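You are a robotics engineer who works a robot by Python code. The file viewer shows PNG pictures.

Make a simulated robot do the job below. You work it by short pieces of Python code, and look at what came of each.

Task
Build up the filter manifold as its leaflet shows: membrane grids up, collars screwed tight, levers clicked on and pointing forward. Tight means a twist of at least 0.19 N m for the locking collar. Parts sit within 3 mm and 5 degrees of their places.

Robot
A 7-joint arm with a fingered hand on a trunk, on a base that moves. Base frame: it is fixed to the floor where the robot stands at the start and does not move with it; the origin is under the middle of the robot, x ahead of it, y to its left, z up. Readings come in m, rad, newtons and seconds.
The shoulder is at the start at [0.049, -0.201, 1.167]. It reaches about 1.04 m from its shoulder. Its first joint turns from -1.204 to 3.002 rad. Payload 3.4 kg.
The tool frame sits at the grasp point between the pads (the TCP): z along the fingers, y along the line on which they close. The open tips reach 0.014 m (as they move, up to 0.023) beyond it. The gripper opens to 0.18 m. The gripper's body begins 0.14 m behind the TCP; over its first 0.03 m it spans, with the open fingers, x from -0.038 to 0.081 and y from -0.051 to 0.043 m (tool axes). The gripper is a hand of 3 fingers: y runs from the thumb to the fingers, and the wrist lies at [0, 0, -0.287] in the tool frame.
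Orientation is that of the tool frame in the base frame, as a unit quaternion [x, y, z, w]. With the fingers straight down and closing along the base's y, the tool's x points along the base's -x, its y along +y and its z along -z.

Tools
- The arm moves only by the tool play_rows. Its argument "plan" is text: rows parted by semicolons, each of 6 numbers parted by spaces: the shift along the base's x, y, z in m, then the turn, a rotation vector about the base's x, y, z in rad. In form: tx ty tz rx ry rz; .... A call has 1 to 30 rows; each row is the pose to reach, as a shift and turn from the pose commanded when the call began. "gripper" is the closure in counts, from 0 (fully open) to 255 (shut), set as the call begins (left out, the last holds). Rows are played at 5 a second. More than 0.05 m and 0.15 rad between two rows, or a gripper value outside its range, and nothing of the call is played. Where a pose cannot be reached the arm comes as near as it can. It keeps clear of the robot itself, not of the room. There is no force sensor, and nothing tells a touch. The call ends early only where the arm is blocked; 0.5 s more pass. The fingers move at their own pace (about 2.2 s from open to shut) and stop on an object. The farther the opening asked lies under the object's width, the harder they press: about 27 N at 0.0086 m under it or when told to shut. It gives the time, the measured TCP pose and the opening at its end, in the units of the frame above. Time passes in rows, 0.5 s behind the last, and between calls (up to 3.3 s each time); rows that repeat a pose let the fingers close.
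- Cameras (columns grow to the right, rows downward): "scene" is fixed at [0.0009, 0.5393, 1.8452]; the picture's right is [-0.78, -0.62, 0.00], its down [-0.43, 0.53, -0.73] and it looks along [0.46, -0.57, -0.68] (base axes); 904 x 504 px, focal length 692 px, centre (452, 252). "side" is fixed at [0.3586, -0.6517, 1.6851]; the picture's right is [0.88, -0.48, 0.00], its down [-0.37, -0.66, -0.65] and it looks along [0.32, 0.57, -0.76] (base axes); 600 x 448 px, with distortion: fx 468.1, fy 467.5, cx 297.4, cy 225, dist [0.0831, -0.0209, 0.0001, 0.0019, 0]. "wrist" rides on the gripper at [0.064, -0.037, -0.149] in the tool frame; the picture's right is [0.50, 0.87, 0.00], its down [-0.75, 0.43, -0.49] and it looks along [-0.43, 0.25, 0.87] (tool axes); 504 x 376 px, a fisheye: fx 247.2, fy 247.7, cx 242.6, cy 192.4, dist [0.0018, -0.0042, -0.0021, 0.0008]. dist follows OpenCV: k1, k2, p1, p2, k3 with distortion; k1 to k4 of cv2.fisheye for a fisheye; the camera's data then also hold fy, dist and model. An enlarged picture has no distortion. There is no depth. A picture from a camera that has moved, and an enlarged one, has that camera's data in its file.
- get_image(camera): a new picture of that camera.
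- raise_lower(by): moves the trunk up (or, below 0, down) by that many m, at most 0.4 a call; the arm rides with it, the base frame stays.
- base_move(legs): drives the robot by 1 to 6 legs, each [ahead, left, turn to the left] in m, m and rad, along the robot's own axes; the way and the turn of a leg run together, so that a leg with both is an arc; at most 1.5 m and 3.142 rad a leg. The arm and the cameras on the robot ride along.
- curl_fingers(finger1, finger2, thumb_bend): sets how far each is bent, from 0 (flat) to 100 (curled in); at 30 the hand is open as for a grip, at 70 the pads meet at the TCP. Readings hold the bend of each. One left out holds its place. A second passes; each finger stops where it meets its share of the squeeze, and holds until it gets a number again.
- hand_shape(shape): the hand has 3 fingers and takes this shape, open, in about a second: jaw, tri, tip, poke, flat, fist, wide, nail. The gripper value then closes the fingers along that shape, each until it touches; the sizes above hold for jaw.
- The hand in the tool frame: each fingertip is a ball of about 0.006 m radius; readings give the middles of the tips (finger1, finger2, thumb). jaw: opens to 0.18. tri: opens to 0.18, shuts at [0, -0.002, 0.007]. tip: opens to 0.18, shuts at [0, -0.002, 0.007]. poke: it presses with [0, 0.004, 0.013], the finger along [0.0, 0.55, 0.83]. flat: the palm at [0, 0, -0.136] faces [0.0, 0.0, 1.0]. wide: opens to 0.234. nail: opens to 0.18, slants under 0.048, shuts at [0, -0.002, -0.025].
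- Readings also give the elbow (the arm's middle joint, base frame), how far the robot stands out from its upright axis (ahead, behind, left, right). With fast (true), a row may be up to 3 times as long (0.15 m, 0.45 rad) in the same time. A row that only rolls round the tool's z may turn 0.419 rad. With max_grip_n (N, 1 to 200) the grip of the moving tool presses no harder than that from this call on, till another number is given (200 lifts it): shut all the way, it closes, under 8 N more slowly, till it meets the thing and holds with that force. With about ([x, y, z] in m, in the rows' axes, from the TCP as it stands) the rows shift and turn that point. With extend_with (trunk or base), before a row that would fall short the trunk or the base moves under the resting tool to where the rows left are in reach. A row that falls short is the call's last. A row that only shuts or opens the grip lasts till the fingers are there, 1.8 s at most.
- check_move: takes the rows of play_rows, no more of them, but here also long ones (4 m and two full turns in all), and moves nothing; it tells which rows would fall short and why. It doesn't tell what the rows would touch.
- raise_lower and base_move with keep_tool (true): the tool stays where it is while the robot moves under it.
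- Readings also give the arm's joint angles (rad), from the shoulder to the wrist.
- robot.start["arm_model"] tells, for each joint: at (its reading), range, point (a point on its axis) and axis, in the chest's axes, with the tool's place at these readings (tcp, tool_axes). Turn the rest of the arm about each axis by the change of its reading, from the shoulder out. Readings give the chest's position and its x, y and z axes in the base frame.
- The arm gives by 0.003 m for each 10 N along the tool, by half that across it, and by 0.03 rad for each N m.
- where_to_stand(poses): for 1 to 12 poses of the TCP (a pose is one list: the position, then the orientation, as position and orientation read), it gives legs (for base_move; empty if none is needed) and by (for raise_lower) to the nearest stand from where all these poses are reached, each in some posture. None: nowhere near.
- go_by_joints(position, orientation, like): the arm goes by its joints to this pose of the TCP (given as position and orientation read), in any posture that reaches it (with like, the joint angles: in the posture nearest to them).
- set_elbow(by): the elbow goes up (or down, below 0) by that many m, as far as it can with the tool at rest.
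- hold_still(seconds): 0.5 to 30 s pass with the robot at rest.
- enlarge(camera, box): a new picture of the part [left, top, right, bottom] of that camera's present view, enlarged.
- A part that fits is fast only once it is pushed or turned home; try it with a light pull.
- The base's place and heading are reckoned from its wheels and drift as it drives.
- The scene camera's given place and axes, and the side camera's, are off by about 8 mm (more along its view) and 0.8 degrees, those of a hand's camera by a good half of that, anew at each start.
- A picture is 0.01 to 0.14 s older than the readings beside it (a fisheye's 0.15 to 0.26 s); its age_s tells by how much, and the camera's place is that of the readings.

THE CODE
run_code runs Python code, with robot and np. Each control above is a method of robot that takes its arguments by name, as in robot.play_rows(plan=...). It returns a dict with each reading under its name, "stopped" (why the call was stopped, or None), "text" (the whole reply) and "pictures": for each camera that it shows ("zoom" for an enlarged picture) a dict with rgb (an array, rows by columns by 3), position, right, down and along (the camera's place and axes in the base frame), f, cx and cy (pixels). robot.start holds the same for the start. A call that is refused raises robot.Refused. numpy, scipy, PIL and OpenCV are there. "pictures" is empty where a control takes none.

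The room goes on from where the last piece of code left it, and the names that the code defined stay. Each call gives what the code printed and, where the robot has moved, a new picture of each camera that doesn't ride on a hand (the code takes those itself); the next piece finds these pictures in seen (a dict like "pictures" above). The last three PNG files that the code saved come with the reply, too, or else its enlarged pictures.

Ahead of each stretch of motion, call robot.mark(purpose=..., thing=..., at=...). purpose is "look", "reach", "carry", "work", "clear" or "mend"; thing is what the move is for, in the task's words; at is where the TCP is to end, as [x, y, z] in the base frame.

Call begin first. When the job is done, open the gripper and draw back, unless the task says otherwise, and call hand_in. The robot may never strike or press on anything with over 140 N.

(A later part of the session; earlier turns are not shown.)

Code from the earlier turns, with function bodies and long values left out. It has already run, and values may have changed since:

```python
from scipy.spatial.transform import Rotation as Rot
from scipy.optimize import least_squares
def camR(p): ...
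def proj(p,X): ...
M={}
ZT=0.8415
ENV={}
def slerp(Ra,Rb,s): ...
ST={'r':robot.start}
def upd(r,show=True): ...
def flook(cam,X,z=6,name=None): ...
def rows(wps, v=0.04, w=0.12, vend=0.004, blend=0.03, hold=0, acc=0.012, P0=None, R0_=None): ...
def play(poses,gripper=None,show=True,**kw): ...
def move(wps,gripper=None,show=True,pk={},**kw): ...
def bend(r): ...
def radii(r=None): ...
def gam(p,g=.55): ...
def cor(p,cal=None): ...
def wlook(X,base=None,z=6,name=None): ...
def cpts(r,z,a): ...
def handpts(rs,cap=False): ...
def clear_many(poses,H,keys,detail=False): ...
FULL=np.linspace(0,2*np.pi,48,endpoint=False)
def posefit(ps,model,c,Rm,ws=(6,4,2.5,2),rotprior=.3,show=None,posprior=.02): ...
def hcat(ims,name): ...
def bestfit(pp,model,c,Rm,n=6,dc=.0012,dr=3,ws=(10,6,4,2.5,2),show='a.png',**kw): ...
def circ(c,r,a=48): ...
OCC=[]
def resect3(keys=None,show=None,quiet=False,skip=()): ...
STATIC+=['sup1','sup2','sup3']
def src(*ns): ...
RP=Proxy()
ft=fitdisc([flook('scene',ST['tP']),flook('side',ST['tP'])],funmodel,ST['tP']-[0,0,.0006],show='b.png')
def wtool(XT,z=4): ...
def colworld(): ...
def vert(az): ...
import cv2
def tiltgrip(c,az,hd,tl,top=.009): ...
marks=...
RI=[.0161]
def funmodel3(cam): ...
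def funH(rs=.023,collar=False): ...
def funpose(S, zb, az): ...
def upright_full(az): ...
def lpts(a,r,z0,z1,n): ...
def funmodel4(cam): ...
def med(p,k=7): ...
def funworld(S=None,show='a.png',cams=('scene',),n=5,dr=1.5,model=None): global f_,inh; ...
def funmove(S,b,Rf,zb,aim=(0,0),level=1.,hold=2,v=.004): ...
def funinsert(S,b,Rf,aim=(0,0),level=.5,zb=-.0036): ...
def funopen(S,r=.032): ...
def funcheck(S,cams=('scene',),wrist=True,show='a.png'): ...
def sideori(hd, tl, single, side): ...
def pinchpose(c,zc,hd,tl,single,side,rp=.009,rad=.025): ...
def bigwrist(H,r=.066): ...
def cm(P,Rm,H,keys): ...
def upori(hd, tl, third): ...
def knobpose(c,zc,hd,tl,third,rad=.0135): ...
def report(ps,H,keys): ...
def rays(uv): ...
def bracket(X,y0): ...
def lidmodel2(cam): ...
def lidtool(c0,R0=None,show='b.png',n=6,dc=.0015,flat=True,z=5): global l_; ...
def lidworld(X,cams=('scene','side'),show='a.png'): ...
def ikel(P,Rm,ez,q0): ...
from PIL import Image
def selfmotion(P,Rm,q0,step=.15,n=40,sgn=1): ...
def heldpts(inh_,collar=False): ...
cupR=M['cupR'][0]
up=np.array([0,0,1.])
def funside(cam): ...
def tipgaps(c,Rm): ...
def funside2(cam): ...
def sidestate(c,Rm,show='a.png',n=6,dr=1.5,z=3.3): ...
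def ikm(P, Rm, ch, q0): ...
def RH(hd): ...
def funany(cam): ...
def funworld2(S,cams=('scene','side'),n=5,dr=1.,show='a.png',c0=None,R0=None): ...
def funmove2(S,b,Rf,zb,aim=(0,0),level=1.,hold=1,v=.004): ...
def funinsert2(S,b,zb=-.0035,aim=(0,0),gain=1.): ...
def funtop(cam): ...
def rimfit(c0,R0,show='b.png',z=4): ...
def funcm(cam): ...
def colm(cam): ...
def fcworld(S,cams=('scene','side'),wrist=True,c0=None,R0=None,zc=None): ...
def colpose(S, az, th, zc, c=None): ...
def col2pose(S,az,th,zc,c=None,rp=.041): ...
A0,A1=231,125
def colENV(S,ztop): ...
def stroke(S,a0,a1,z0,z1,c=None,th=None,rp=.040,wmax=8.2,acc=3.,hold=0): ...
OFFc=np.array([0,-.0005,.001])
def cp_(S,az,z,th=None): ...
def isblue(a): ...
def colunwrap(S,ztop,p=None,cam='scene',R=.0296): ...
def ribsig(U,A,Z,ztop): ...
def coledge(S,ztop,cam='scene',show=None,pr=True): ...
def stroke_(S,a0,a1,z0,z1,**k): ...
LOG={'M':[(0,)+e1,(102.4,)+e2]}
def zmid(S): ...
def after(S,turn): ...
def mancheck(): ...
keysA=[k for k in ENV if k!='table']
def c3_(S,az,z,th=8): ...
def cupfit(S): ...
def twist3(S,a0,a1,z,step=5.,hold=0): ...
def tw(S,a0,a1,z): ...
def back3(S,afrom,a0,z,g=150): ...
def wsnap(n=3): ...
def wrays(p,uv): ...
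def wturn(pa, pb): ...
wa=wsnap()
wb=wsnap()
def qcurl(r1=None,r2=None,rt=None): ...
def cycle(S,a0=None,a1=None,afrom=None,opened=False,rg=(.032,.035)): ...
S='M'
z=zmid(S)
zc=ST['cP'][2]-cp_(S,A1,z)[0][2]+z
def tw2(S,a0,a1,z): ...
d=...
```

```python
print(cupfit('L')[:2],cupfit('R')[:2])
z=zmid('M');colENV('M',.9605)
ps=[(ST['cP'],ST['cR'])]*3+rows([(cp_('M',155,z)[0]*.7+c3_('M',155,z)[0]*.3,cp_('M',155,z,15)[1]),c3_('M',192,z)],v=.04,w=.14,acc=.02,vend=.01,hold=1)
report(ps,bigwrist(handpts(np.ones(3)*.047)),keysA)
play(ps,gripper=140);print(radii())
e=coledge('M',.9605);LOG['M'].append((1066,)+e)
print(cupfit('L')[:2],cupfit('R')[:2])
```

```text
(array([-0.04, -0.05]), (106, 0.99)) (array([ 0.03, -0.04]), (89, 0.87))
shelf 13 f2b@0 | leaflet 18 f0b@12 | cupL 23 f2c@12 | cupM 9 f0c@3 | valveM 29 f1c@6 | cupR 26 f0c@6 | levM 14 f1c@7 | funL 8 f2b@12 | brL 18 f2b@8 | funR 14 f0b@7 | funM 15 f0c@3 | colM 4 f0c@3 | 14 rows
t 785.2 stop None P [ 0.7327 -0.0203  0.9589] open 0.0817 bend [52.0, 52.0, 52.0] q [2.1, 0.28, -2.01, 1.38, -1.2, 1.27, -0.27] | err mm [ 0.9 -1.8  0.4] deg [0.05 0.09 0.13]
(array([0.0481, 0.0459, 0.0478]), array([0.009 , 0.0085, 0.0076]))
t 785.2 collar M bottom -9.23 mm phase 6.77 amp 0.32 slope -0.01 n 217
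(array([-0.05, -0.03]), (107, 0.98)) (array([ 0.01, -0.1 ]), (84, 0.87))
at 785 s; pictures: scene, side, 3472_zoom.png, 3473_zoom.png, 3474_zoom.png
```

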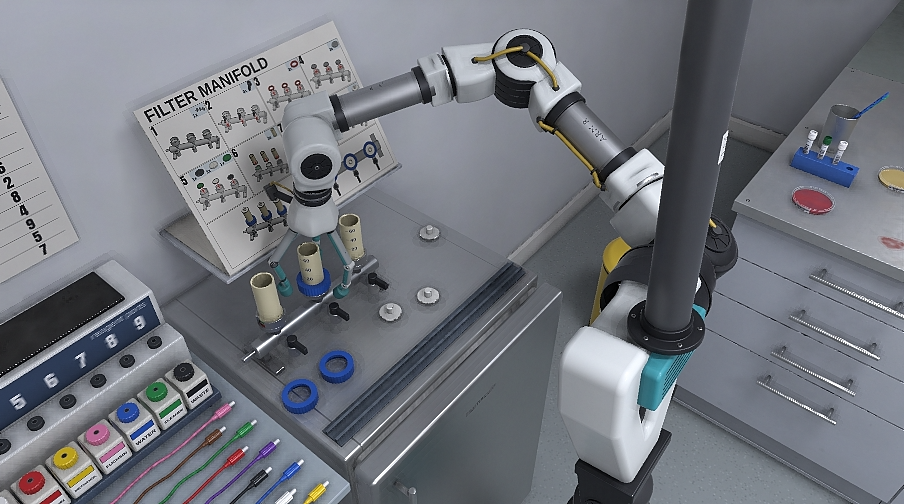

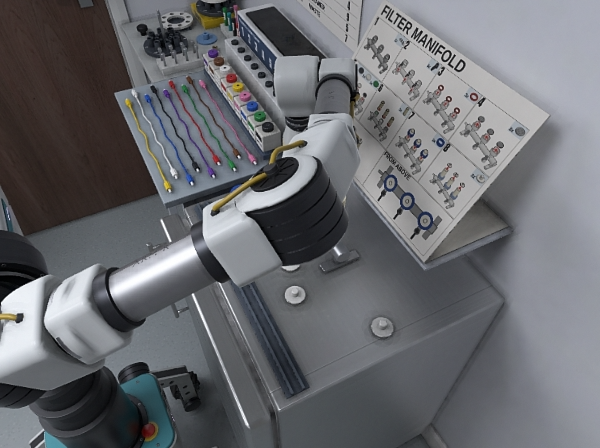

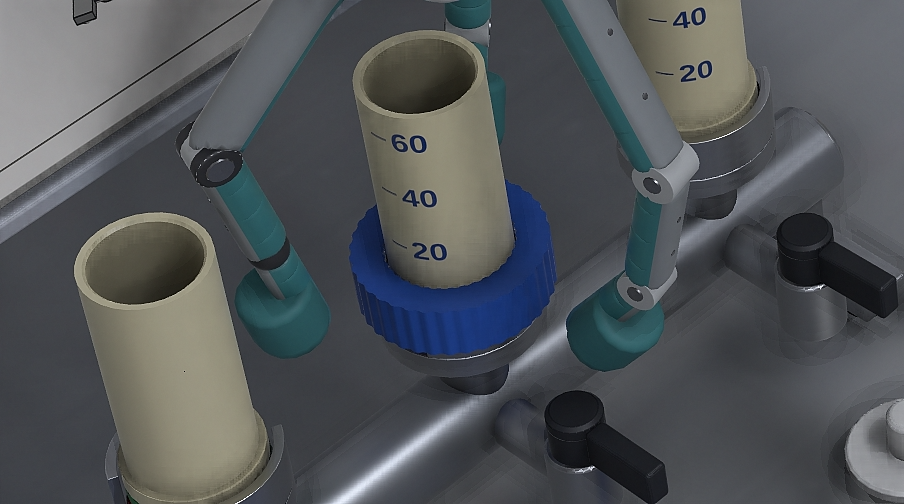

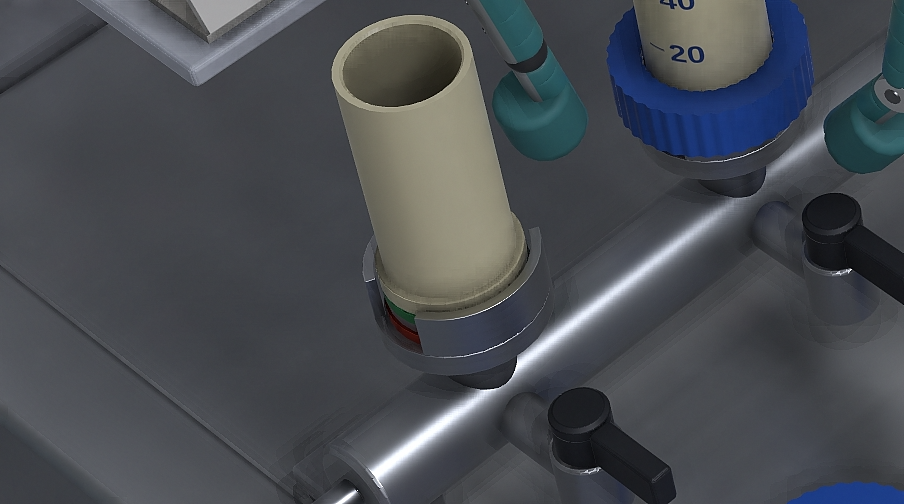

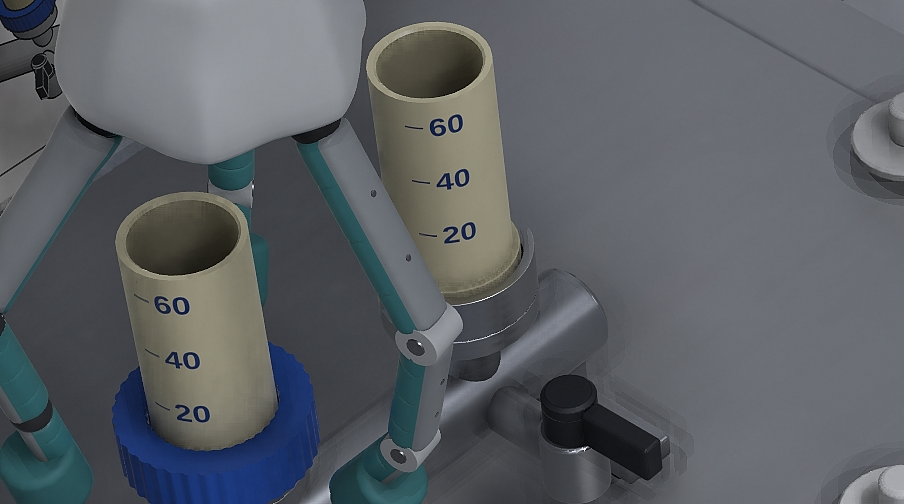

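```python
def tw(S,a0,a1,z,hold=1):
    a,zb0,ph0=LOG[S][-1];n=int(np.ceil(abs(a0-a1)/4));ps=[c3_(S,x,z) for x in np.linspace(a0,a1,n+1)[1:]];play(ps+[ps[-1]]*hold,show=False)
    zb,ph=coledge(S,M['cup'+S][0][2]+zb0/1000+.018,pr=False,show='a.png');d=(ph0-ph+1.5)%10-1.5;LOG[S].append((a+d,zb,ph))
    print('t %.1f az %.0f bottom %.2f phase %.2f turned %.2f of %.0f'%(ST['r']['t'],a1,zb,ph,d,a0-a1),'| err mm',((ST['P']-ST['cP'])*1000).round(1),'deg',np.degrees(Rot.from_matrix(ST['R']@ST['cR'].T).as_rotvec()).round(2),'r',(radii()[0]*1000).round(1));return d
play([c3_('M',192,z)],gripper=255,max_grip_n=20);print(radii());e=coledge('M',.9605);LOG['M'].append((1066,)+e)
for a in (192,186,180):
    d=tw('M',a,a-6,z);alast=a-6
    if d<2 and a<192: break
```

```text
t 786.8 stop None P [ 0.7327 -0.0178  0.9582] open 0.0544 bend [58.0, 59.0, 58.0] q [2.1, 0.28, -2.01, 1.38, -1.2, 1.27, -0.27] | err mm [ 0.9  0.7 -0.3] deg [ 0.16 -0.04  0.02]
(array([0.0335, 0.033 , 0.0321]), array([0.0072, 0.007 , 0.0056]))
t 786.8 collar M bottom -9.24 mm phase 6.69 amp 0.31 slope -0.06 n 168
t 787.7 az 186 bottom -9.24 phase 6.61 turned 0.08 of 6 | err mm [ 0.4 -1.8  0.7] deg [-0.37  0.2   0.63] r [35.3 31.7 32.1]
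t 788.8 az 180 bottom -9.27 phase 9.44 turned 7.17 of 6 | err mm [ 0.7 -2.1  0.8] deg [0.17 0.2  0.64] r [34.7 30.6 32.1]
t 789.9 az 174 bottom -9.27 phase 9.05 turned 0.40 of 6 | err mm [ 1.4 -0.4 -0.2] deg [-0.17  0.42  0.79] r [34.3 32.6 32.1]
at 790 s; pictures: scene, side, a.png
```

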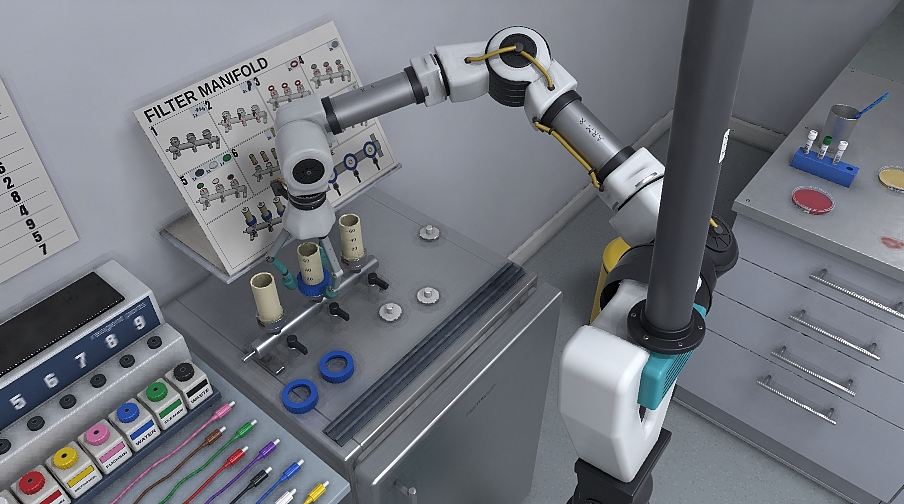

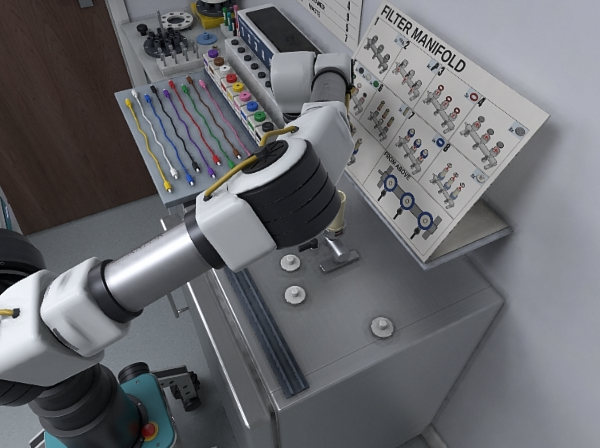

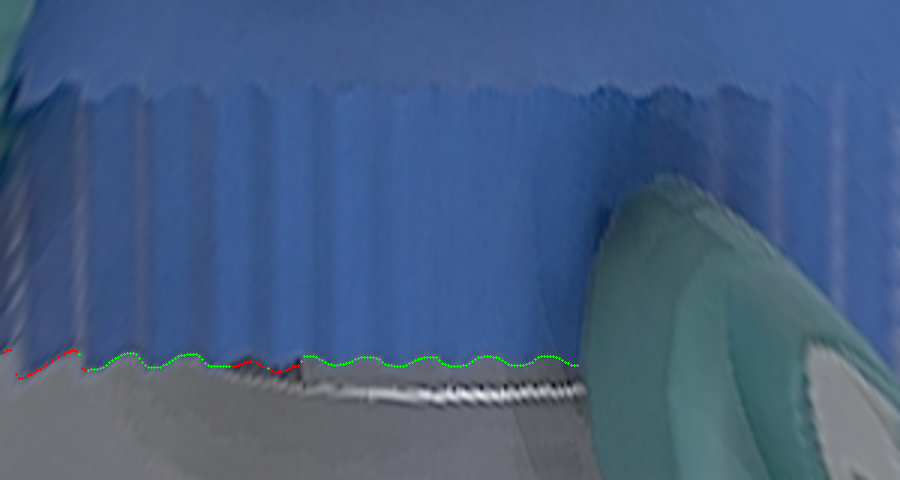

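```python
wa=wsnap();Ra_=ST['R'].copy()
RP.mark(purpose='clear',thing='locking collar on cup M',at=[float(v) for v in ST['cP']])
play([(ST['cP'],ST['cR'])]*2,gripper=152);print(radii())
wb=wsnap();x=wturn(wa,wb);print('twist held about %.2f N m'%(-x[5]/.03));e=coledge('M',.9605)
```

```text
t 791.4 stop None P [ 0.7318 -0.0191  0.9587] open 0.0726 bend [54.0, 54.0, 54.0] q [2.12, 0.23, -2.06, 1.35, -1.18, 1.28, 0.04] | err mm [ 0.  -1.   0.2] deg [-0.04  0.27 -0.03]
(array([0.0419, 0.0431, 0.0426]), array([0.0064, 0.0075, 0.008 ]))
hand moved mm [-0.85 -0.99  0.99] deg [ 0.028 -0.109 -0.904] 225 med res 0.14
twist held about 0.53 N m
t 791.4 collar M bottom -9.27 mm phase 9.27 amp 0.31 slope -0.01 n 224
at 791 s; pictures: scene, side, 3492_zoom.png
```

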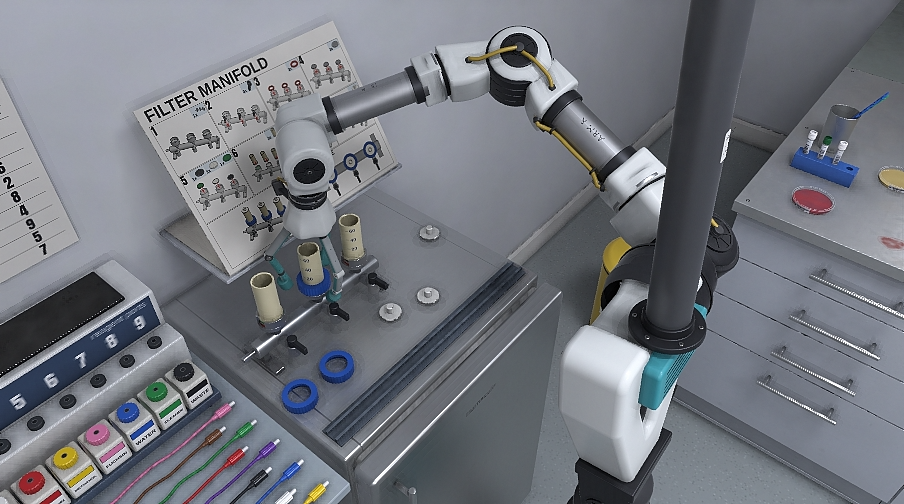

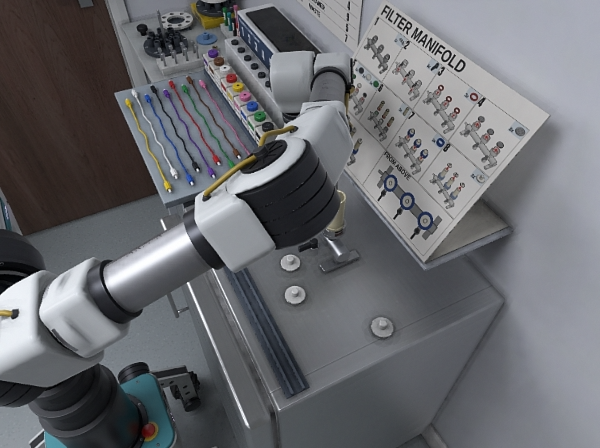

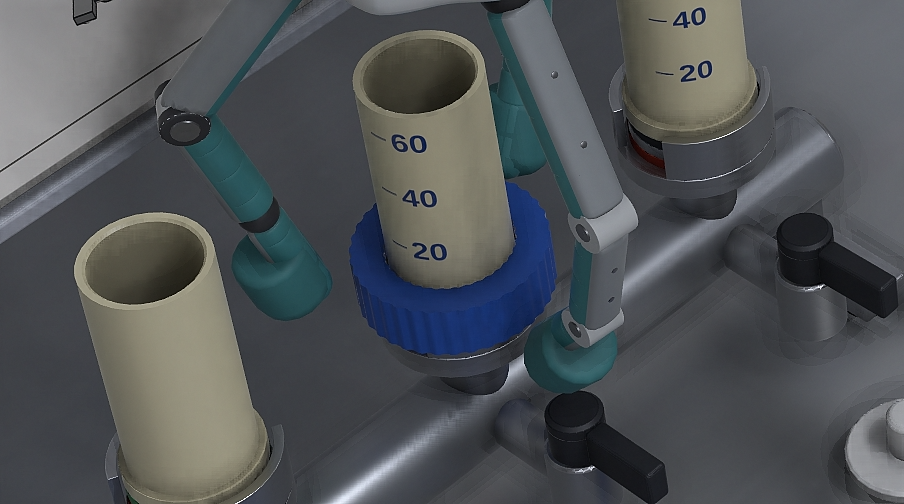

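```python
colENV('M',.9605)
def colflat(cam):
    a0=np.arctan2(cam[1],cam[0]);cs=np.cos(FULL-a0)
    return [cpts(.0296,0,FULL),cpts(.0200,0,FULL),cpts(.0296,-.0188,FULL[cs>.25])]
for k in ('col2','col1'):
    c=M[k][0];pp=[flook('scene',c,6)]
    o=bestfit(pp,colflat,c,np.eye(3),n=3,dc=.0005,dr=1e-4,ws=(7,5,3,2.5),rotprior=1e-4,posprior=.002,show='a.png' if k=='col2' else 'b.png');d=o[0]-c;v=np.array(cor(pp[0])['position'])-c
    print(k,c,(d*1000).round(2),((d-v*d[2]/v[2])*1000).round(2),o[2])
c2=M['col2'][0];Rv=vert(178)
Pg=c2+[0,0,-.0105+.007]-OFFc
keysA=[k for k in ENV if k!='table']
w=[(ST['cP']+up*.028,slerp(ST['cR'],Rv,.3)),(np.array([.675,-.008,.985]),Rv),(Pg+up*.06,Rv),(Pg+up*.028,Rv)]
ps=rows(w,v=.035,acc=.01,hold=2);H42=bigwrist(handpts(np.ones(3)*.043))
report(ps,H42,keysA);report([(Pg,Rv)],H42,keysA)
```

```text
col2 [0.6204 0.0507 0.8687] [ 1.21 -1.09 -2.11] [-0.13 -0.05  0.  ] (116, 0.79)
col1 [0.6257 0.1342 0.8687] [ 1.23 -1.02 -2.22] [-0.19 -0.11  0.  ] (116, 0.78)
shelf 23 f2b@0 | leaflet 27 f2b@0 | valveL 26 f2c@9 | cupM 12 f1c@0 | valveM 24 f0b@9 | col1 20 f2c@9 | col2 16 f0c@9 | levL 2 f2c@6 | levM -0 f0b@9 | funL 12 f2b@2 | table2 30 f0c@9 | brL 19 f2b@1 | funR 19 f0b@0 | funM 10 f0c@2 | colM 7 f0c@0 | 12 rows
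valveL 24 f2b@0 | valveM 18 f0b@0 | col1 9 f2c@0 | col2 7 f0c@0 | levL 12 f2b@0 | levM -4 f0b@0 | rail 22 f1c@0 | funL 18 cam@0 | table2 2 f0c@0 | brL 24 cam@0 | 1 rows
at 791 s; pictures: a.png, b.png
```

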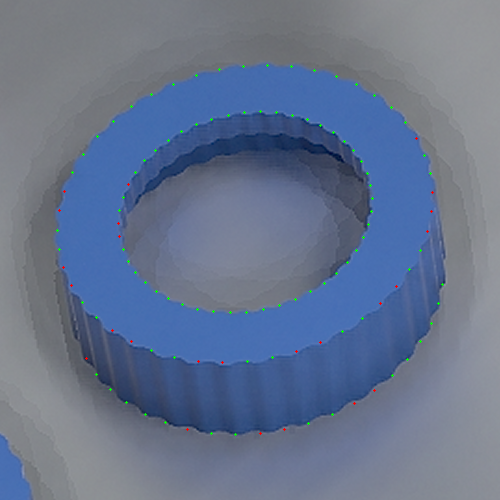

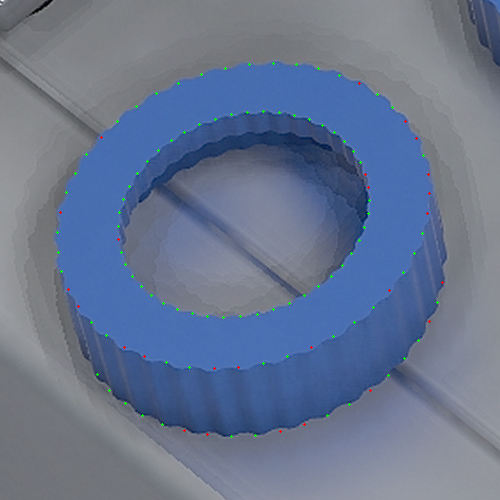

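```python
for k,skip in (('col2',()),('col1',('col2',))):
    c=M[k][0];out=[]
    for az in range(118,250,8):
        ps=[(c+[0,0,-.009+.007+h],vert(az)) for h in (0,.02,.04,.06)]
        m=min(clear_many(ps,H42,[x for x in keysA if x not in (k,'table2')+skip],True));out.append('%d:%.0f %s'%(az,m[0],m[1]))
    print(k,' | '.join(out))
```

```text
col2 118:13 col1 | 126:8 valveL | 134:-1 valveL | 142:-8 levL | 150:-11 levL | 158:-8 levL | 166:-6 levL | 174:-4 levM | 182:-2 levM | 190:3 col1 | 198:0 col1 | 206:-0 col1 | 214:0 col1 | 222:3 col1 | 230:7 col1 | 238:13 col1 | 246:8 valveL
col1 118:13 foot1 | 126:16 foot1 | 134:21 foot1 | 142:18 funL | 150:14 funL | 158:13 funL | 166:6 levL | 174:-2 levL | 182:-9 levL | 190:-11 levL | 198:-5 levL | 206:-1 levL | 214:5 valveL | 222:13 valveL | 230:13 foot1 | 238:13 foot1 | 246:16 foot1
at 791 s; pictures: none, as the robot has not moved
```

```python
Rg=vert(238);Pg=c2+[0,0,-.009+.007]-OFFc
RP.mark(purpose='reach',thing='second locking collar',at=[float(v) for v in Pg])
w=[(ST['cP']+up*.028,slerp(ST['cR'],Rv,.3)),(np.array([.668,-.01,.99]),vert(186)),(Pg+up*.085+[-.002,-.004,0],vert(232)),(Pg+up*.03,Rg)]
ps=rows(w,v=.035,w=.13,acc=.011,hold=2)
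report(ps,H42,keysA)
m=min(clear_many(ps,H42,keysA,True));print(m)
if m[0]>5:
    play(ps);print(radii())
    def colT(c0,R0,show='a.png',z=2.6,rot=1e-4,n=4):
        p=wtool(c0,z)
        o=bestfit([p],colflat,np.array(c0),R0,n=n,dc=.001,dr=1e-4 if rot<1e-3 else 1,ws=(8,5,3,2.5),rotprior=rot,posprior=.004,show=show)
        tp=(np.array(ST['r']['fingertips'])-o[0])@o[1]
        print('t %.1f collar top in tool'%ST['r']['t'],(o[0]*1000).round(1),'axis',np.degrees(-o[1][:2,2]).round(1),o[2],'gaps',((np.hypot(tp[:,0],tp[:,1])-.036)*1000).round(1),'tips below top',(-tp[:,2]*1000).round(1));return o
    o=colT(ST['cR'].T@(c2-ST['cP']-OFFc),ST['cR'].T);OCC[:]=[];resect3(skip=('cupM',))
```

```text
shelf 22 f2b@0 | leaflet 27 f2b@0 | cupL 24 f0b@13 | valveL 20 f0c@13 | cupM 13 f1c@0 | col1 24 f2c@13 | col2 19 f1c@13 | levL 18 f0b@13 | funL 12 f2b@2 | brL 19 f2b@1 | funR 19 f0b@0 | funM 4 f0b@6 | colM 7 f1c@0 | 16 rows
(3.6, 'funM', 'f0b')
at 791 s; pictures: none, as the robot has not moved
```

```python
w=[(ST['cP']+up*.028,slerp(ST['cR'],Rv,.3)),(np.array([.645,-.012,.99]),vert(180)),(Pg+up*.085+[-.004,-.004,0],vert(232)),(Pg+up*.03,Rg)]
ps=rows(w,v=.035,w=.13,acc=.011,hold=2)
report(ps,H42,keysA)
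m=min(clear_many(ps,H42,keysA,True));print(m)
def colT(c0,R0,show='a.png',z=2.6,rot=1e-4,n=4):
    p=wtool(c0,z)
    o=bestfit([p],colflat,np.array(c0),R0,n=n,dc=.001,dr=1e-4 if rot<1e-3 else 1,ws=(8,5,3,2.5),rotprior=rot,posprior=.004,show=show)
    tp=(np.array(ST['r']['fingertips'])-o[0])@o[1]
    print('t %.1f collar top in tool'%ST['r']['t'],(o[0]*1000).round(1),'axis',np.degrees(-o[1][:2,2]).round(1),o[2],'gaps',((np.hypot(tp[:,0],tp[:,1])-.036)*1000).round(1),'tips below top',(-tp[:,2]*1000).round(1));return o
if m[0]>5:
    play(ps);print(radii())
    o=colT(ST['cR'].T@(c2-ST['cP']-OFFc),ST['cR'].T);OCC[:]=[];resect3(skip=('cupM',))
```

```text
shelf 23 f2b@0 | leaflet 27 f2b@0 | cupL 24 f0b@15 | valveL 20 f0c@15 | cupM 12 f1c@0 | col1 24 f2c@15 | col2 19 f1c@15 | levL 18 f0b@15 | funL 15 f2b@2 | brL 19 f2b@1 | funR 17 f0b@2 | funM 13 f0c@2 | colM 7 f1c@0 | 18 rows
(7.1, 'colM', 'f1c')
t 795.1 stop None P [0.6206 0.051  0.8973] open 0.0726 bend [54.0, 54.0, 54.0] q [1.97, 0.16, -1.92, 1.5, -1.25, 1.31, -0.8] | err mm [ 0.2 -0.2  1.6] deg [ 0.14 -0.08 -0.22]
(array([0.0419, 0.0424, 0.0426]), array([0.0064, 0.007 , 0.008 ]))
t 795.1 collar top in tool [-0.   1.8 28.8] axis [-0. -0.] (111, 0.82) gaps [5.1 5.5 8.4] tips below top [-22.4 -21.8 -20.8]
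resect 0.90 ['cupL 37/38', 'lid1 41/48', 'lid2 42/48'] true-cmd mm [-1.2  1.   1.8] deg [ 0.22  0.09 -0.26] true-read [-1.4  1.1  0.2]
at 795 s; pictures: scene, side, a.png
```

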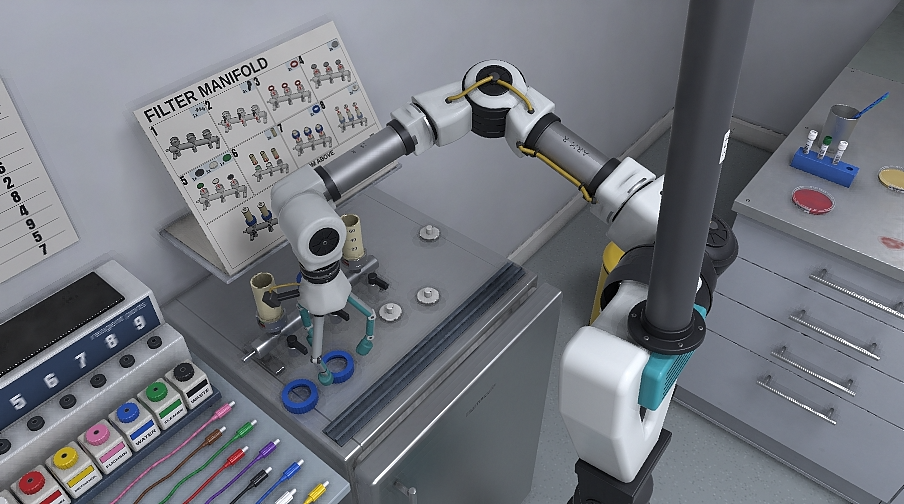

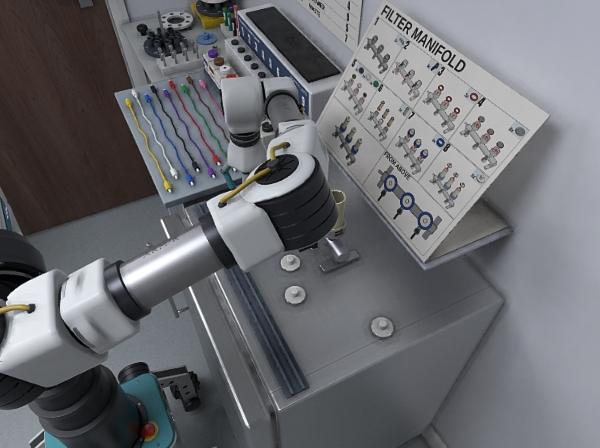

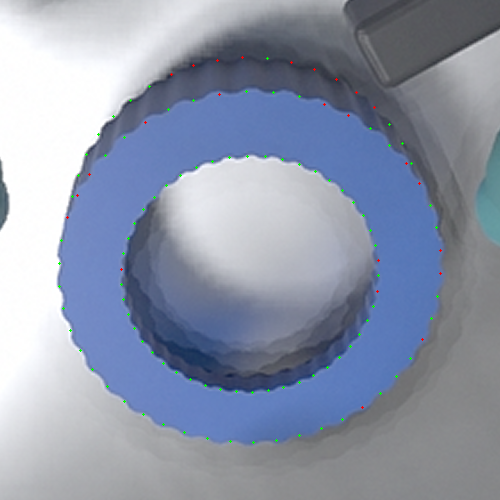

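```python
Pg=ST['cP']+ST['cR']@np.array([o[0][0],o[0][1],0])-up*(.0217+.0092)
move([(Pg+up*.012,Rg),(Pg,Rg)],v=.012,acc=.006,vend=.003)
play([(Pg,Rg)],gripper=255,max_grip_n=10);print(radii())
o=colT(np.array([0,0,-.002]),ST['cR'].T)
```

```text
t 796.7 stop None P [0.6216 0.0484 0.8663] open 0.0726 bend [54.0, 54.0, 54.0] q [1.94, 0.15, -1.96, 1.5, -1.27, 1.25, -0.8] | err mm [ 0.4 -1.2  1.5] deg [ 0.14 -0.08 -0.22]
t 798.1 stop None P [0.6217 0.0483 0.8662] open 0.0538 bend [58.0, 58.0, 58.0] q [1.94, 0.15, -1.96, 1.5, -1.27, 1.25, -0.8] | err mm [ 0.5 -1.3  1.4] deg [ 0.14 -0.08 -0.22]
(array([0.0329, 0.0344, 0.032 ]), array([0.0065, 0.0071, 0.0064]))
t 798.1 collar top in tool [-1.9  1.9 -3.6] axis [-0. -0.] (108, 0.72) gaps [-2.3 -4.2 -2.1] tips below top [10.1 10.7 10. ]
at 798 s; pictures: scene, side, a.png
```

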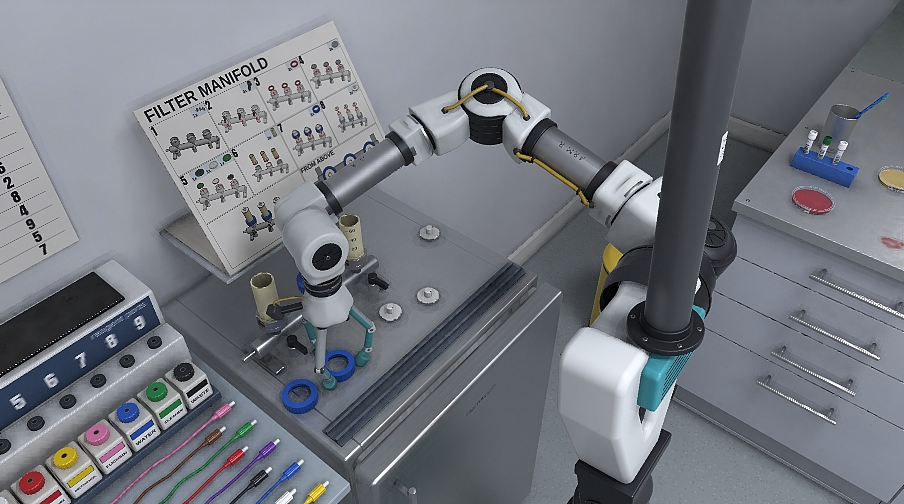

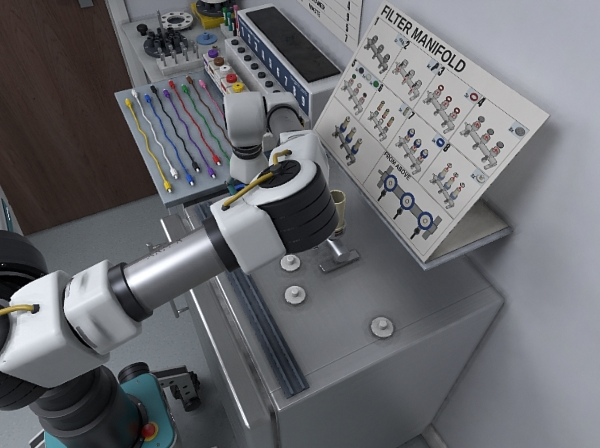

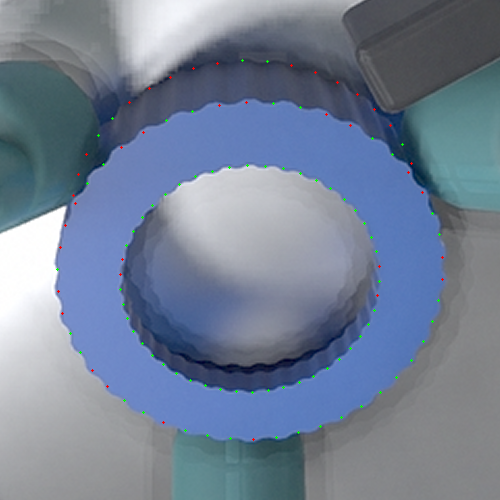

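```python
ENV.pop('col2');keysA=[k for k in ENV if k!='table']
cin=(np.array([-.0012,.0012,-.003]),ST['cR'].T)
def colH(cin,rs=.034):
    H=handpts(np.ones(3)*rs);P=np.concatenate([circ(np.zeros(3),.026,18)+[0,0,-z] for z in (.004,.0148)])@cin[1].T+cin[0]
    return bigwrist((np.r_[H[0],P],np.r_[H[1],np.ones(len(P))*.004],H[2]+['held']*len(P)))
ftop=M['funR'][0].copy();ftop[2]=cupR[2]+.0782
Pc=ftop+[0,0,.0188+.007]-Rv@cin[0]-OFFc
RP.mark(purpose='carry',thing='locking collar over the funnel in cup R',at=[float(v) for v in cupR+[0,0,.012]])
w=[(Pg+up*.075,Rg),(np.array([.635,-.03,1.045]),vert(200)),(np.array([.685,-.105,1.066]),Rv),(Pc,Rv)]
ps=rows(w,v=.035,w=.13,acc=.007,vend=.003,hold=2)
report(ps,colH(cin),keysA);m=min(clear_many(ps[1:],colH(cin),[k for k in keysA if k!='table2'],True));print(m)
if m[0]>4:
    play(ps);print(radii())
    o=colT(cin[0],cin[1],rot=.1)
    im=flook('scene',ftop,6);Image.fromarray(gam(im,.7)).save('/tmp/c.png')
```

```text
cupL 24 f0a@0 | valveL 18 f0b@0 | col1 18 f2c@0 | levL 16 held@2 | table2 6 held@0 | funR 7 held@16 | funM 21 f0b@6 | 20 rows
(7.0, 'funR', 'held')
t 802.2 stop None P [ 0.7315 -0.1184  1.0521] open 0.0538 bend [58.0, 58.0, 58.0] q [2.2, 0.42, -2.0, 1.27, -1.06, 1.54, -0.26] | err mm [ 0.7 -0.6  0.8] deg [-0.11  0.03 -0.15]
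(array([0.0329, 0.0354, 0.032 ]), array([0.0065, 0.0071, 0.0064]))
t 802.2 collar top in tool [-1.8  2.  -3.8] axis [-0.3 -0.5] (114, 0.77) gaps [-2.4 -3.2 -2. ] tips below top [10.  10.9 10.5]
at 802 s; pictures: scene, side, a.png, c.png
```

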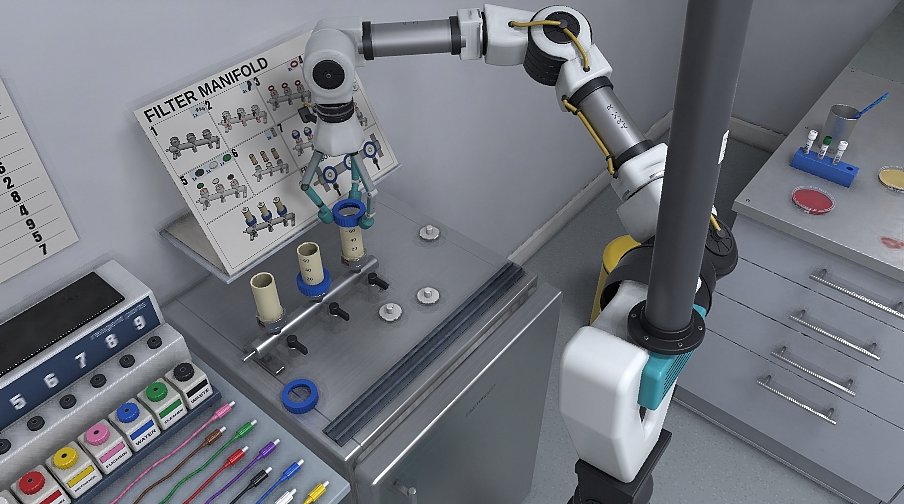

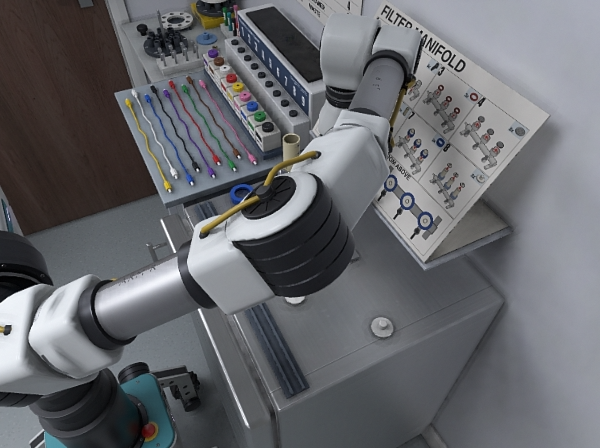

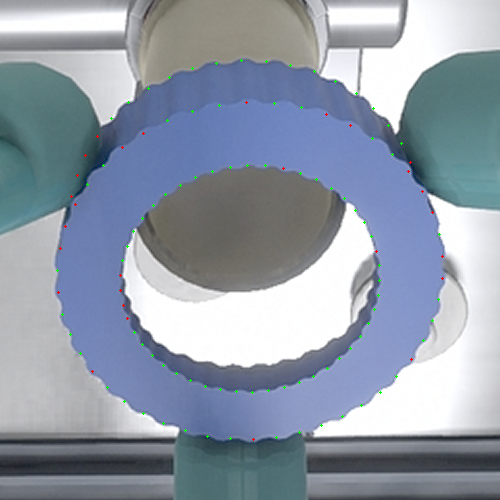

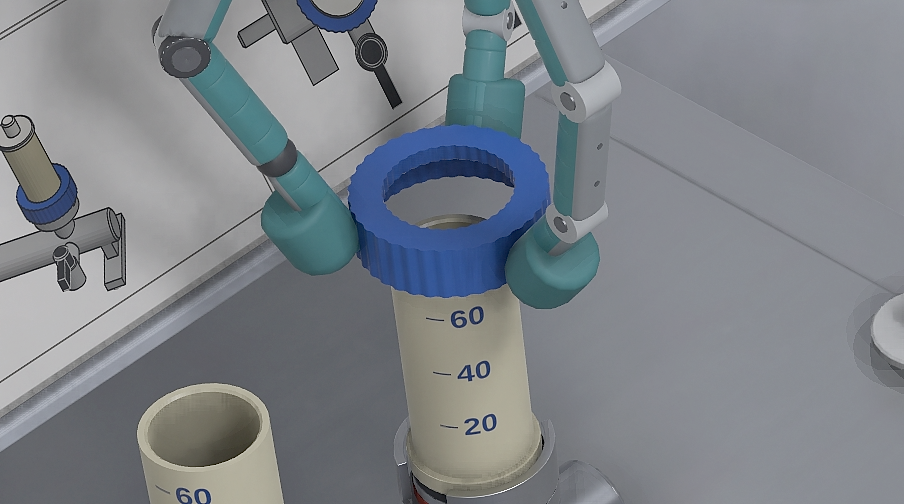

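```python
STATIC_all=dict(STATIC)
def colworld(S,show='a.png',skip=('cupM',)):
    global cin
    Hc=colH(cin);n=36;OCC[:]=[Hc[0][-n-1:-1],np.ones(n)*.009];resect3(skip=skip)
    c0=ST['tP']+ST['tR']@cin[0];R0=ST['tR']@cin[1]
    pp=[med(wlook(c0,z=2.6)),flook('scene',c0,6)]
    o=bestfit(pp,colflat,c0,R0,n=4,dc=.0006,dr=.5,ws=(7,5,3,2.5),rotprior=.1,posprior=.004,show=show)
    cin=(ST['tR'].T@(o[0]-ST['tP']),ST['tR'].T@o[1]);ft=np.array([*M['fun'+S][0][:2],M['cup'+S][0][2]+.0782])
    print('t %.1f collar top vs funnel top'%ST['r']['t'],((o[0]-ft)*1000).round(2),'tilt',np.degrees(o[1][:2,2]).round(2),o[2],'in tool',(cin[0]*1000).round(1))
    return o,ft,pp
cin=(o[0],o[1])
oc,ft,pp=colworld('R')
hcat([marks(p,np.r_[circ(ft,.019,50),circ(ft,RI[0],50)],None) for p in pp],'b.png');print((ft-cupR)*1000)
```

```text
Traceback (most recent call last):
  File "code538", line 1, in <module>
    STATIC_all=dict(STATIC)
ValueError: dictionary update sequence element #0 has length 4; 2 is required
at 802 s; pictures: none, as the robot has not moved
```

```python
def colworld(S,show='a.png',skip=('cupM',)):
    global cin
    Hc=colH(cin);n=36;OCC[:]=[Hc[0][-n-1:-1],np.ones(n)*.009];resect3(skip=skip)
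    c0=ST['tP']+ST['tR']@cin[0];R0=ST['tR']@cin[1]
    pp=[med(wlook(c0,z=2.6)),flook('scene',c0,6)]
    o=bestfit(pp,colflat,c0,R0,n=4,dc=.0006,dr=.5,ws=(7,5,3,2.5),rotprior=.1,posprior=.004,show=show)
    cin=(ST['tR'].T@(o[0]-ST['tP']),ST['tR'].T@o[1]);ft=np.array([*M['fun'+S][0][:2],M['cup'+S][0][2]+.0782])
    print('t %.1f collar top vs funnel top'%ST['r']['t'],((o[0]-ft)*1000).round(2),'tilt',np.degrees(o[1][:2,2]).round(2),o[2],'in tool',(cin[0]*1000).round(1))
    return o,ft,pp
cin=(o[0],o[1])
oc,ft,pp=colworld('R')
hcat([marks(p,np.r_[circ(ft,.019,50),circ(ft,RI[0],50)],None) for p in pp],'b.png');print((ft-cupR)*1000)
```

```text
resect 0.57 ['cupL 27/48', 'cupR 20/34'] true-cmd mm [ 2.2 -3.   0.8] deg [ 0.2  -0.17  0.84] true-read [ 1.5 -2.5  0. ]
t 802.2 collar top vs funnel top [ 0.55 -2.86 24.82] tilt [ 0.16 -0.61] (211, 0.64) in tool [-2.5  2.3 -2.2]
[-0.639   0.1826 78.2   ]
at 802 s; pictures: a.png, b.png
```

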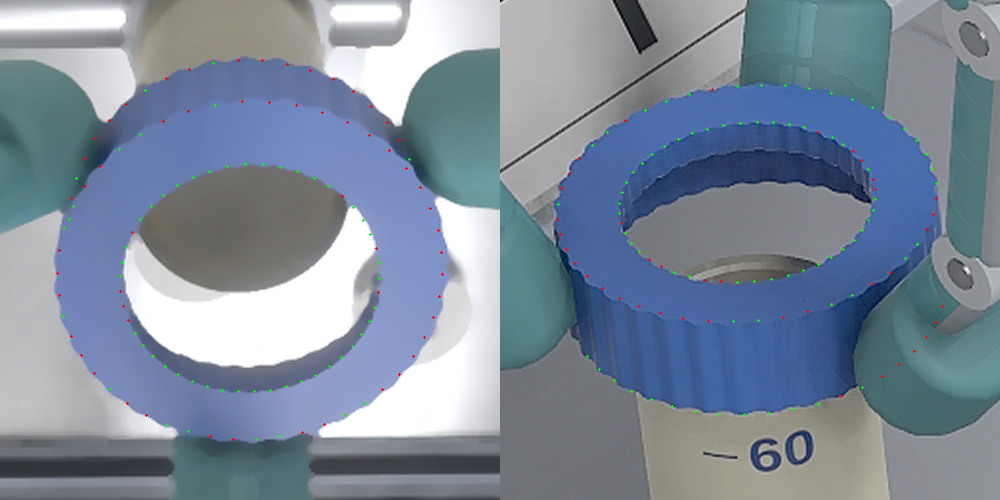

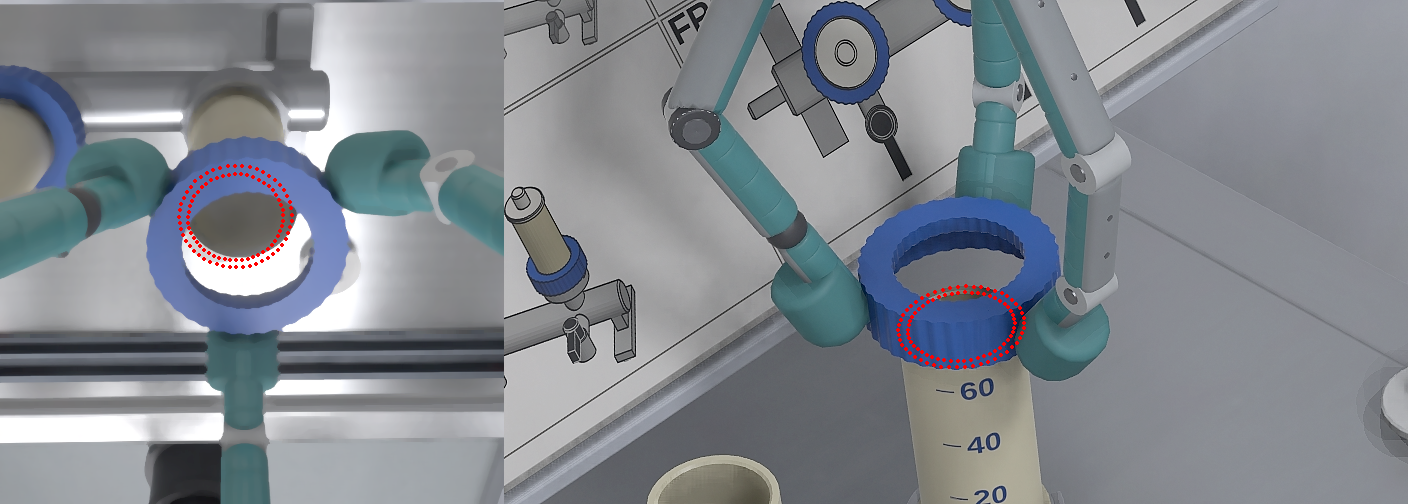

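```python
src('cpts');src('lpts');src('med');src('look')
# refine the funnel tops once more with the scene camera (height fixed)
ZF=cupR[2]+.0782
for S in 'LM':
    c=np.array([*M['fun'+S][0][:2],ZF]);pp=[flook('scene',c-[0,0,.04],6)]
    o=posefit(pp,funtop,c,np.eye(3),ws=(6,4,2.5,2),rotprior=1e-4,posprior=.002);d=o[0]-c;v=np.array(cor(pp[0])['position'])-c;d=d-v*d[2]/v[2]
    print(S,((c-M['cup'+S][0])*1000).round(2),(d*1000).round(2),o[2])
```

```text
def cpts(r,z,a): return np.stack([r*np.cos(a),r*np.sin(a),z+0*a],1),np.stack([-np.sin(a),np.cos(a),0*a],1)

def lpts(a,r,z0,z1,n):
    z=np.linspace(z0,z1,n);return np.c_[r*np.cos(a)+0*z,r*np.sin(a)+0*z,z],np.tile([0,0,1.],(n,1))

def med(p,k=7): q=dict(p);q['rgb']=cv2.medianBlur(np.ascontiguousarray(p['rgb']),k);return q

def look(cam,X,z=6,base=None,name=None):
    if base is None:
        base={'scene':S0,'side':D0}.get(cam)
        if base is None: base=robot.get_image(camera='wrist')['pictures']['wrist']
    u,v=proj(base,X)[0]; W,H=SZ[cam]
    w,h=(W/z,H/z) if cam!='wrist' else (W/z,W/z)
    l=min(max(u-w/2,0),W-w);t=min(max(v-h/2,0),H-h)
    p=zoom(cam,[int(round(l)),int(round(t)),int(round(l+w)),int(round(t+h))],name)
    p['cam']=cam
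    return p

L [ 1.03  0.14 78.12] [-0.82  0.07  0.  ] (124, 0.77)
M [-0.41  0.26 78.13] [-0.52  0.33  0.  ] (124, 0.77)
at 802 s; pictures: 3520_zoom.png, 3521_zoom.png
```

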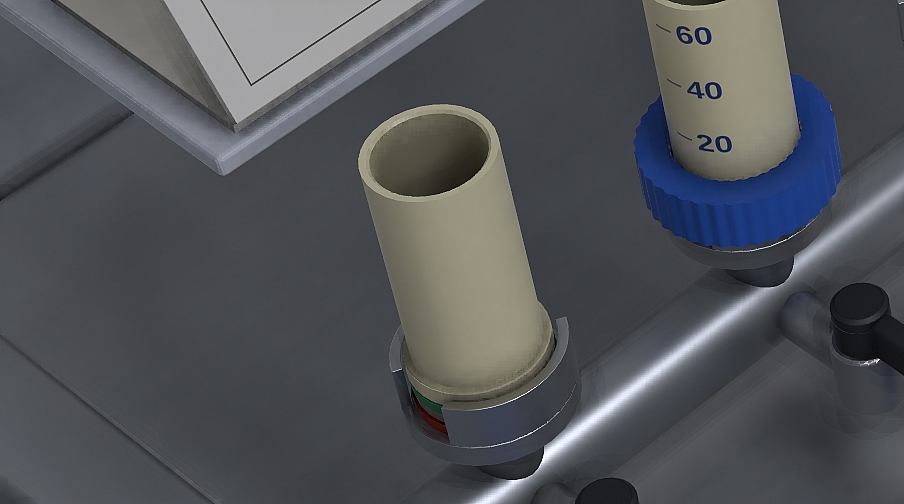

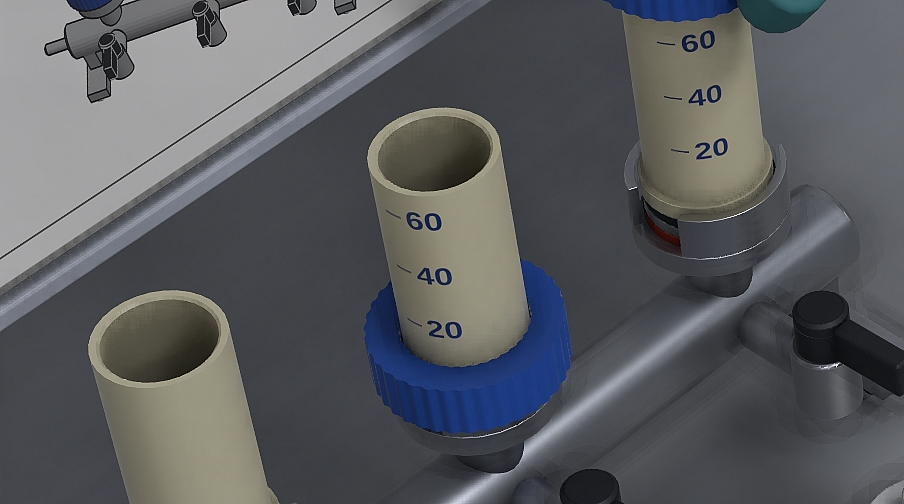

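```python
FS={'R':M['funR'][0]+[-.00117,.0010,0],'L':np.array([*M['funL'][0][:2],ZF])+[-.00082,.00007,0],'M':np.array([*M['funM'][0][:2],ZF])+[-.00052,.00033,0]}
def colrel(S,show=True):
    global cin
    Rw=ST['cR'];Pw=ST['cP']+OFFc;ft=np.array([*M['fun'+S][0][:2],ZF])
    p=wtool(cin[0]+cin[1]@[0,0,-.012],2.3)
    oc=bestfit([p],colflat,cin[0],cin[1],n=3,dc=.0005,dr=.4,ws=(6,4,3,2.5),rotprior=.05,posprior=.003,show=None);cin=(oc[0],oc[1])
    camT=np.array(cor(p)['position']);f0=Rw.T@(ft-Pw)
    def fm(cam):
        a0=np.arctan2(cam[1],cam[0]);d=np.hypot(cam[0],cam[1]);da=np.arccos(.019/d);out=[]
        for X,T in [cpts(RI[0]+.0002,0,np.radians(np.arange(0,360,4.))),cpts(.019,0,np.radians(np.arange(0,360,6.))),lpts(a0+da,.019,-.074,-.002,30),lpts(a0-da,.019,-.074,-.002,30)]:
            XT=(X@Rw+f0-cin[0])@cin[1];cT=(camT-cin[0])@cin[1];vis=np.ones(len(X),bool)
            for zz,ri in ((0,.0192),(-.0034,.0192),(-.0068,.0192),(-.0188,.025)):
                s=(zz-XT[:,2])/(cT[2]-XT[:,2]);rr=np.linalg.norm((XT+(cT-XT)*s[:,None])[:,:2],axis=1);vis&=(s<0)|(rr<ri)|(rr>.031)
            if vis.sum()>2: out.append((X[vis],T[vis]))
        return out
    of=bestfit([p],fm,f0,Rw.T,n=6,dc=.001,dr=1e-4,ws=(8,5,3,2),rotprior=1e-3,posprior=.002,show='a.png' if show else None)
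    r1=Rw@(oc[0]-of[0]);v1=Rw@(of[0]-camT);v1/=np.linalg.norm(v1)
    c0=Pw+Rw@cin[0];ps_=flook('scene',c0,6)
    os_=bestfit([ps_],colflat,c0,Rw@cin[1],n=4,dc=.0008,dr=1e-4,ws=(8,5,3,2.5),rotprior=.003,posprior=.002,show='b.png' if show else None)
    r2=os_[0]-FS[S];v2=FS[S]-np.array(cor(ps_)['position']);v2/=np.linalg.norm(v2)
    A=np.r_[np.eye(3)-np.outer(v1,v1),np.eye(3)-np.outer(v2,v2),[[0,0,.25]]];y=np.r_[A[:3]@r1,A[3:6]@r2,.25*(c0-ft)[2]];r=np.linalg.lstsq(A,y,rcond=None)[0]
    print('t %.1f collar-funnel mm'%ST['r']['t'],(r*1000).round(2),'res',((A@r-y)*1000).round(2),'wrist',(r1*1000).round(1),of[2],'scene',(r2*1000).round(1),os_[2],'tilt',np.degrees((Rw@cin[1])[:2,2]).round(2));return r
cin=(o[0],o[1]);rr=colrel('R')
```

```text
t 802.2 collar-funnel mm [  635.02  -371.2  -1002.56] res [ 1.28  1.9  -0.63 -1.28 -1.9   0.38  1.  ] wrist [  624.5  -373.4 -1021.6] (112, 0.71) scene [  637.3  -370.2 -1004. ] (70, 0.41) tilt [-0.  0.]
at 802 s; pictures: a.png, b.png
```

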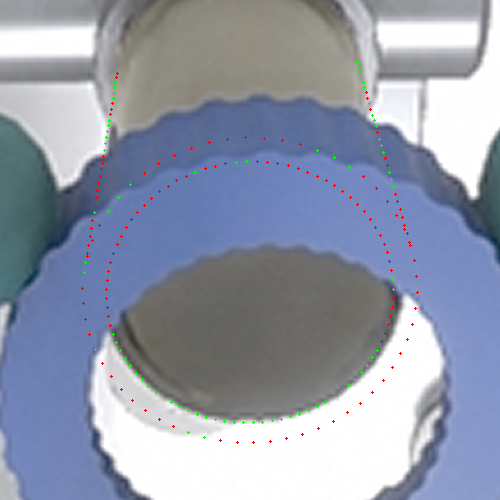

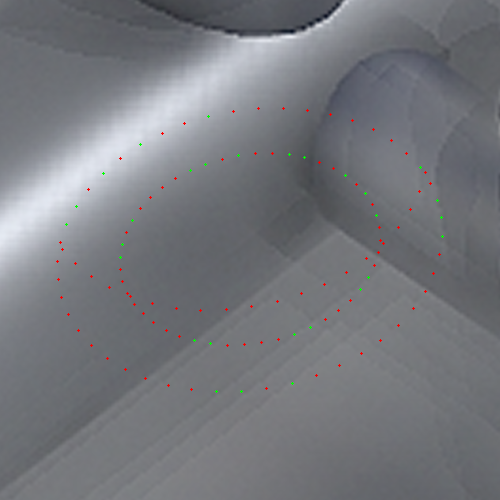

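```python
cin=(np.array([-.0018,.002,-.0038]),ST['cR'].T);rr=colrel('R')
```

```text
t 802.2 collar-funnel mm [-0.86 -0.3  27.3 ] res [-0.33 -0.64  0.17  0.33  0.64 -0.21  0.15] wrist [-3.2  0.2 21.4] (58, 0.74) scene [ 0.5 -2.5 25.6] (110, 0.81) tilt [-0.05 -0.65]
at 802 s; pictures: a.png, b.png
```

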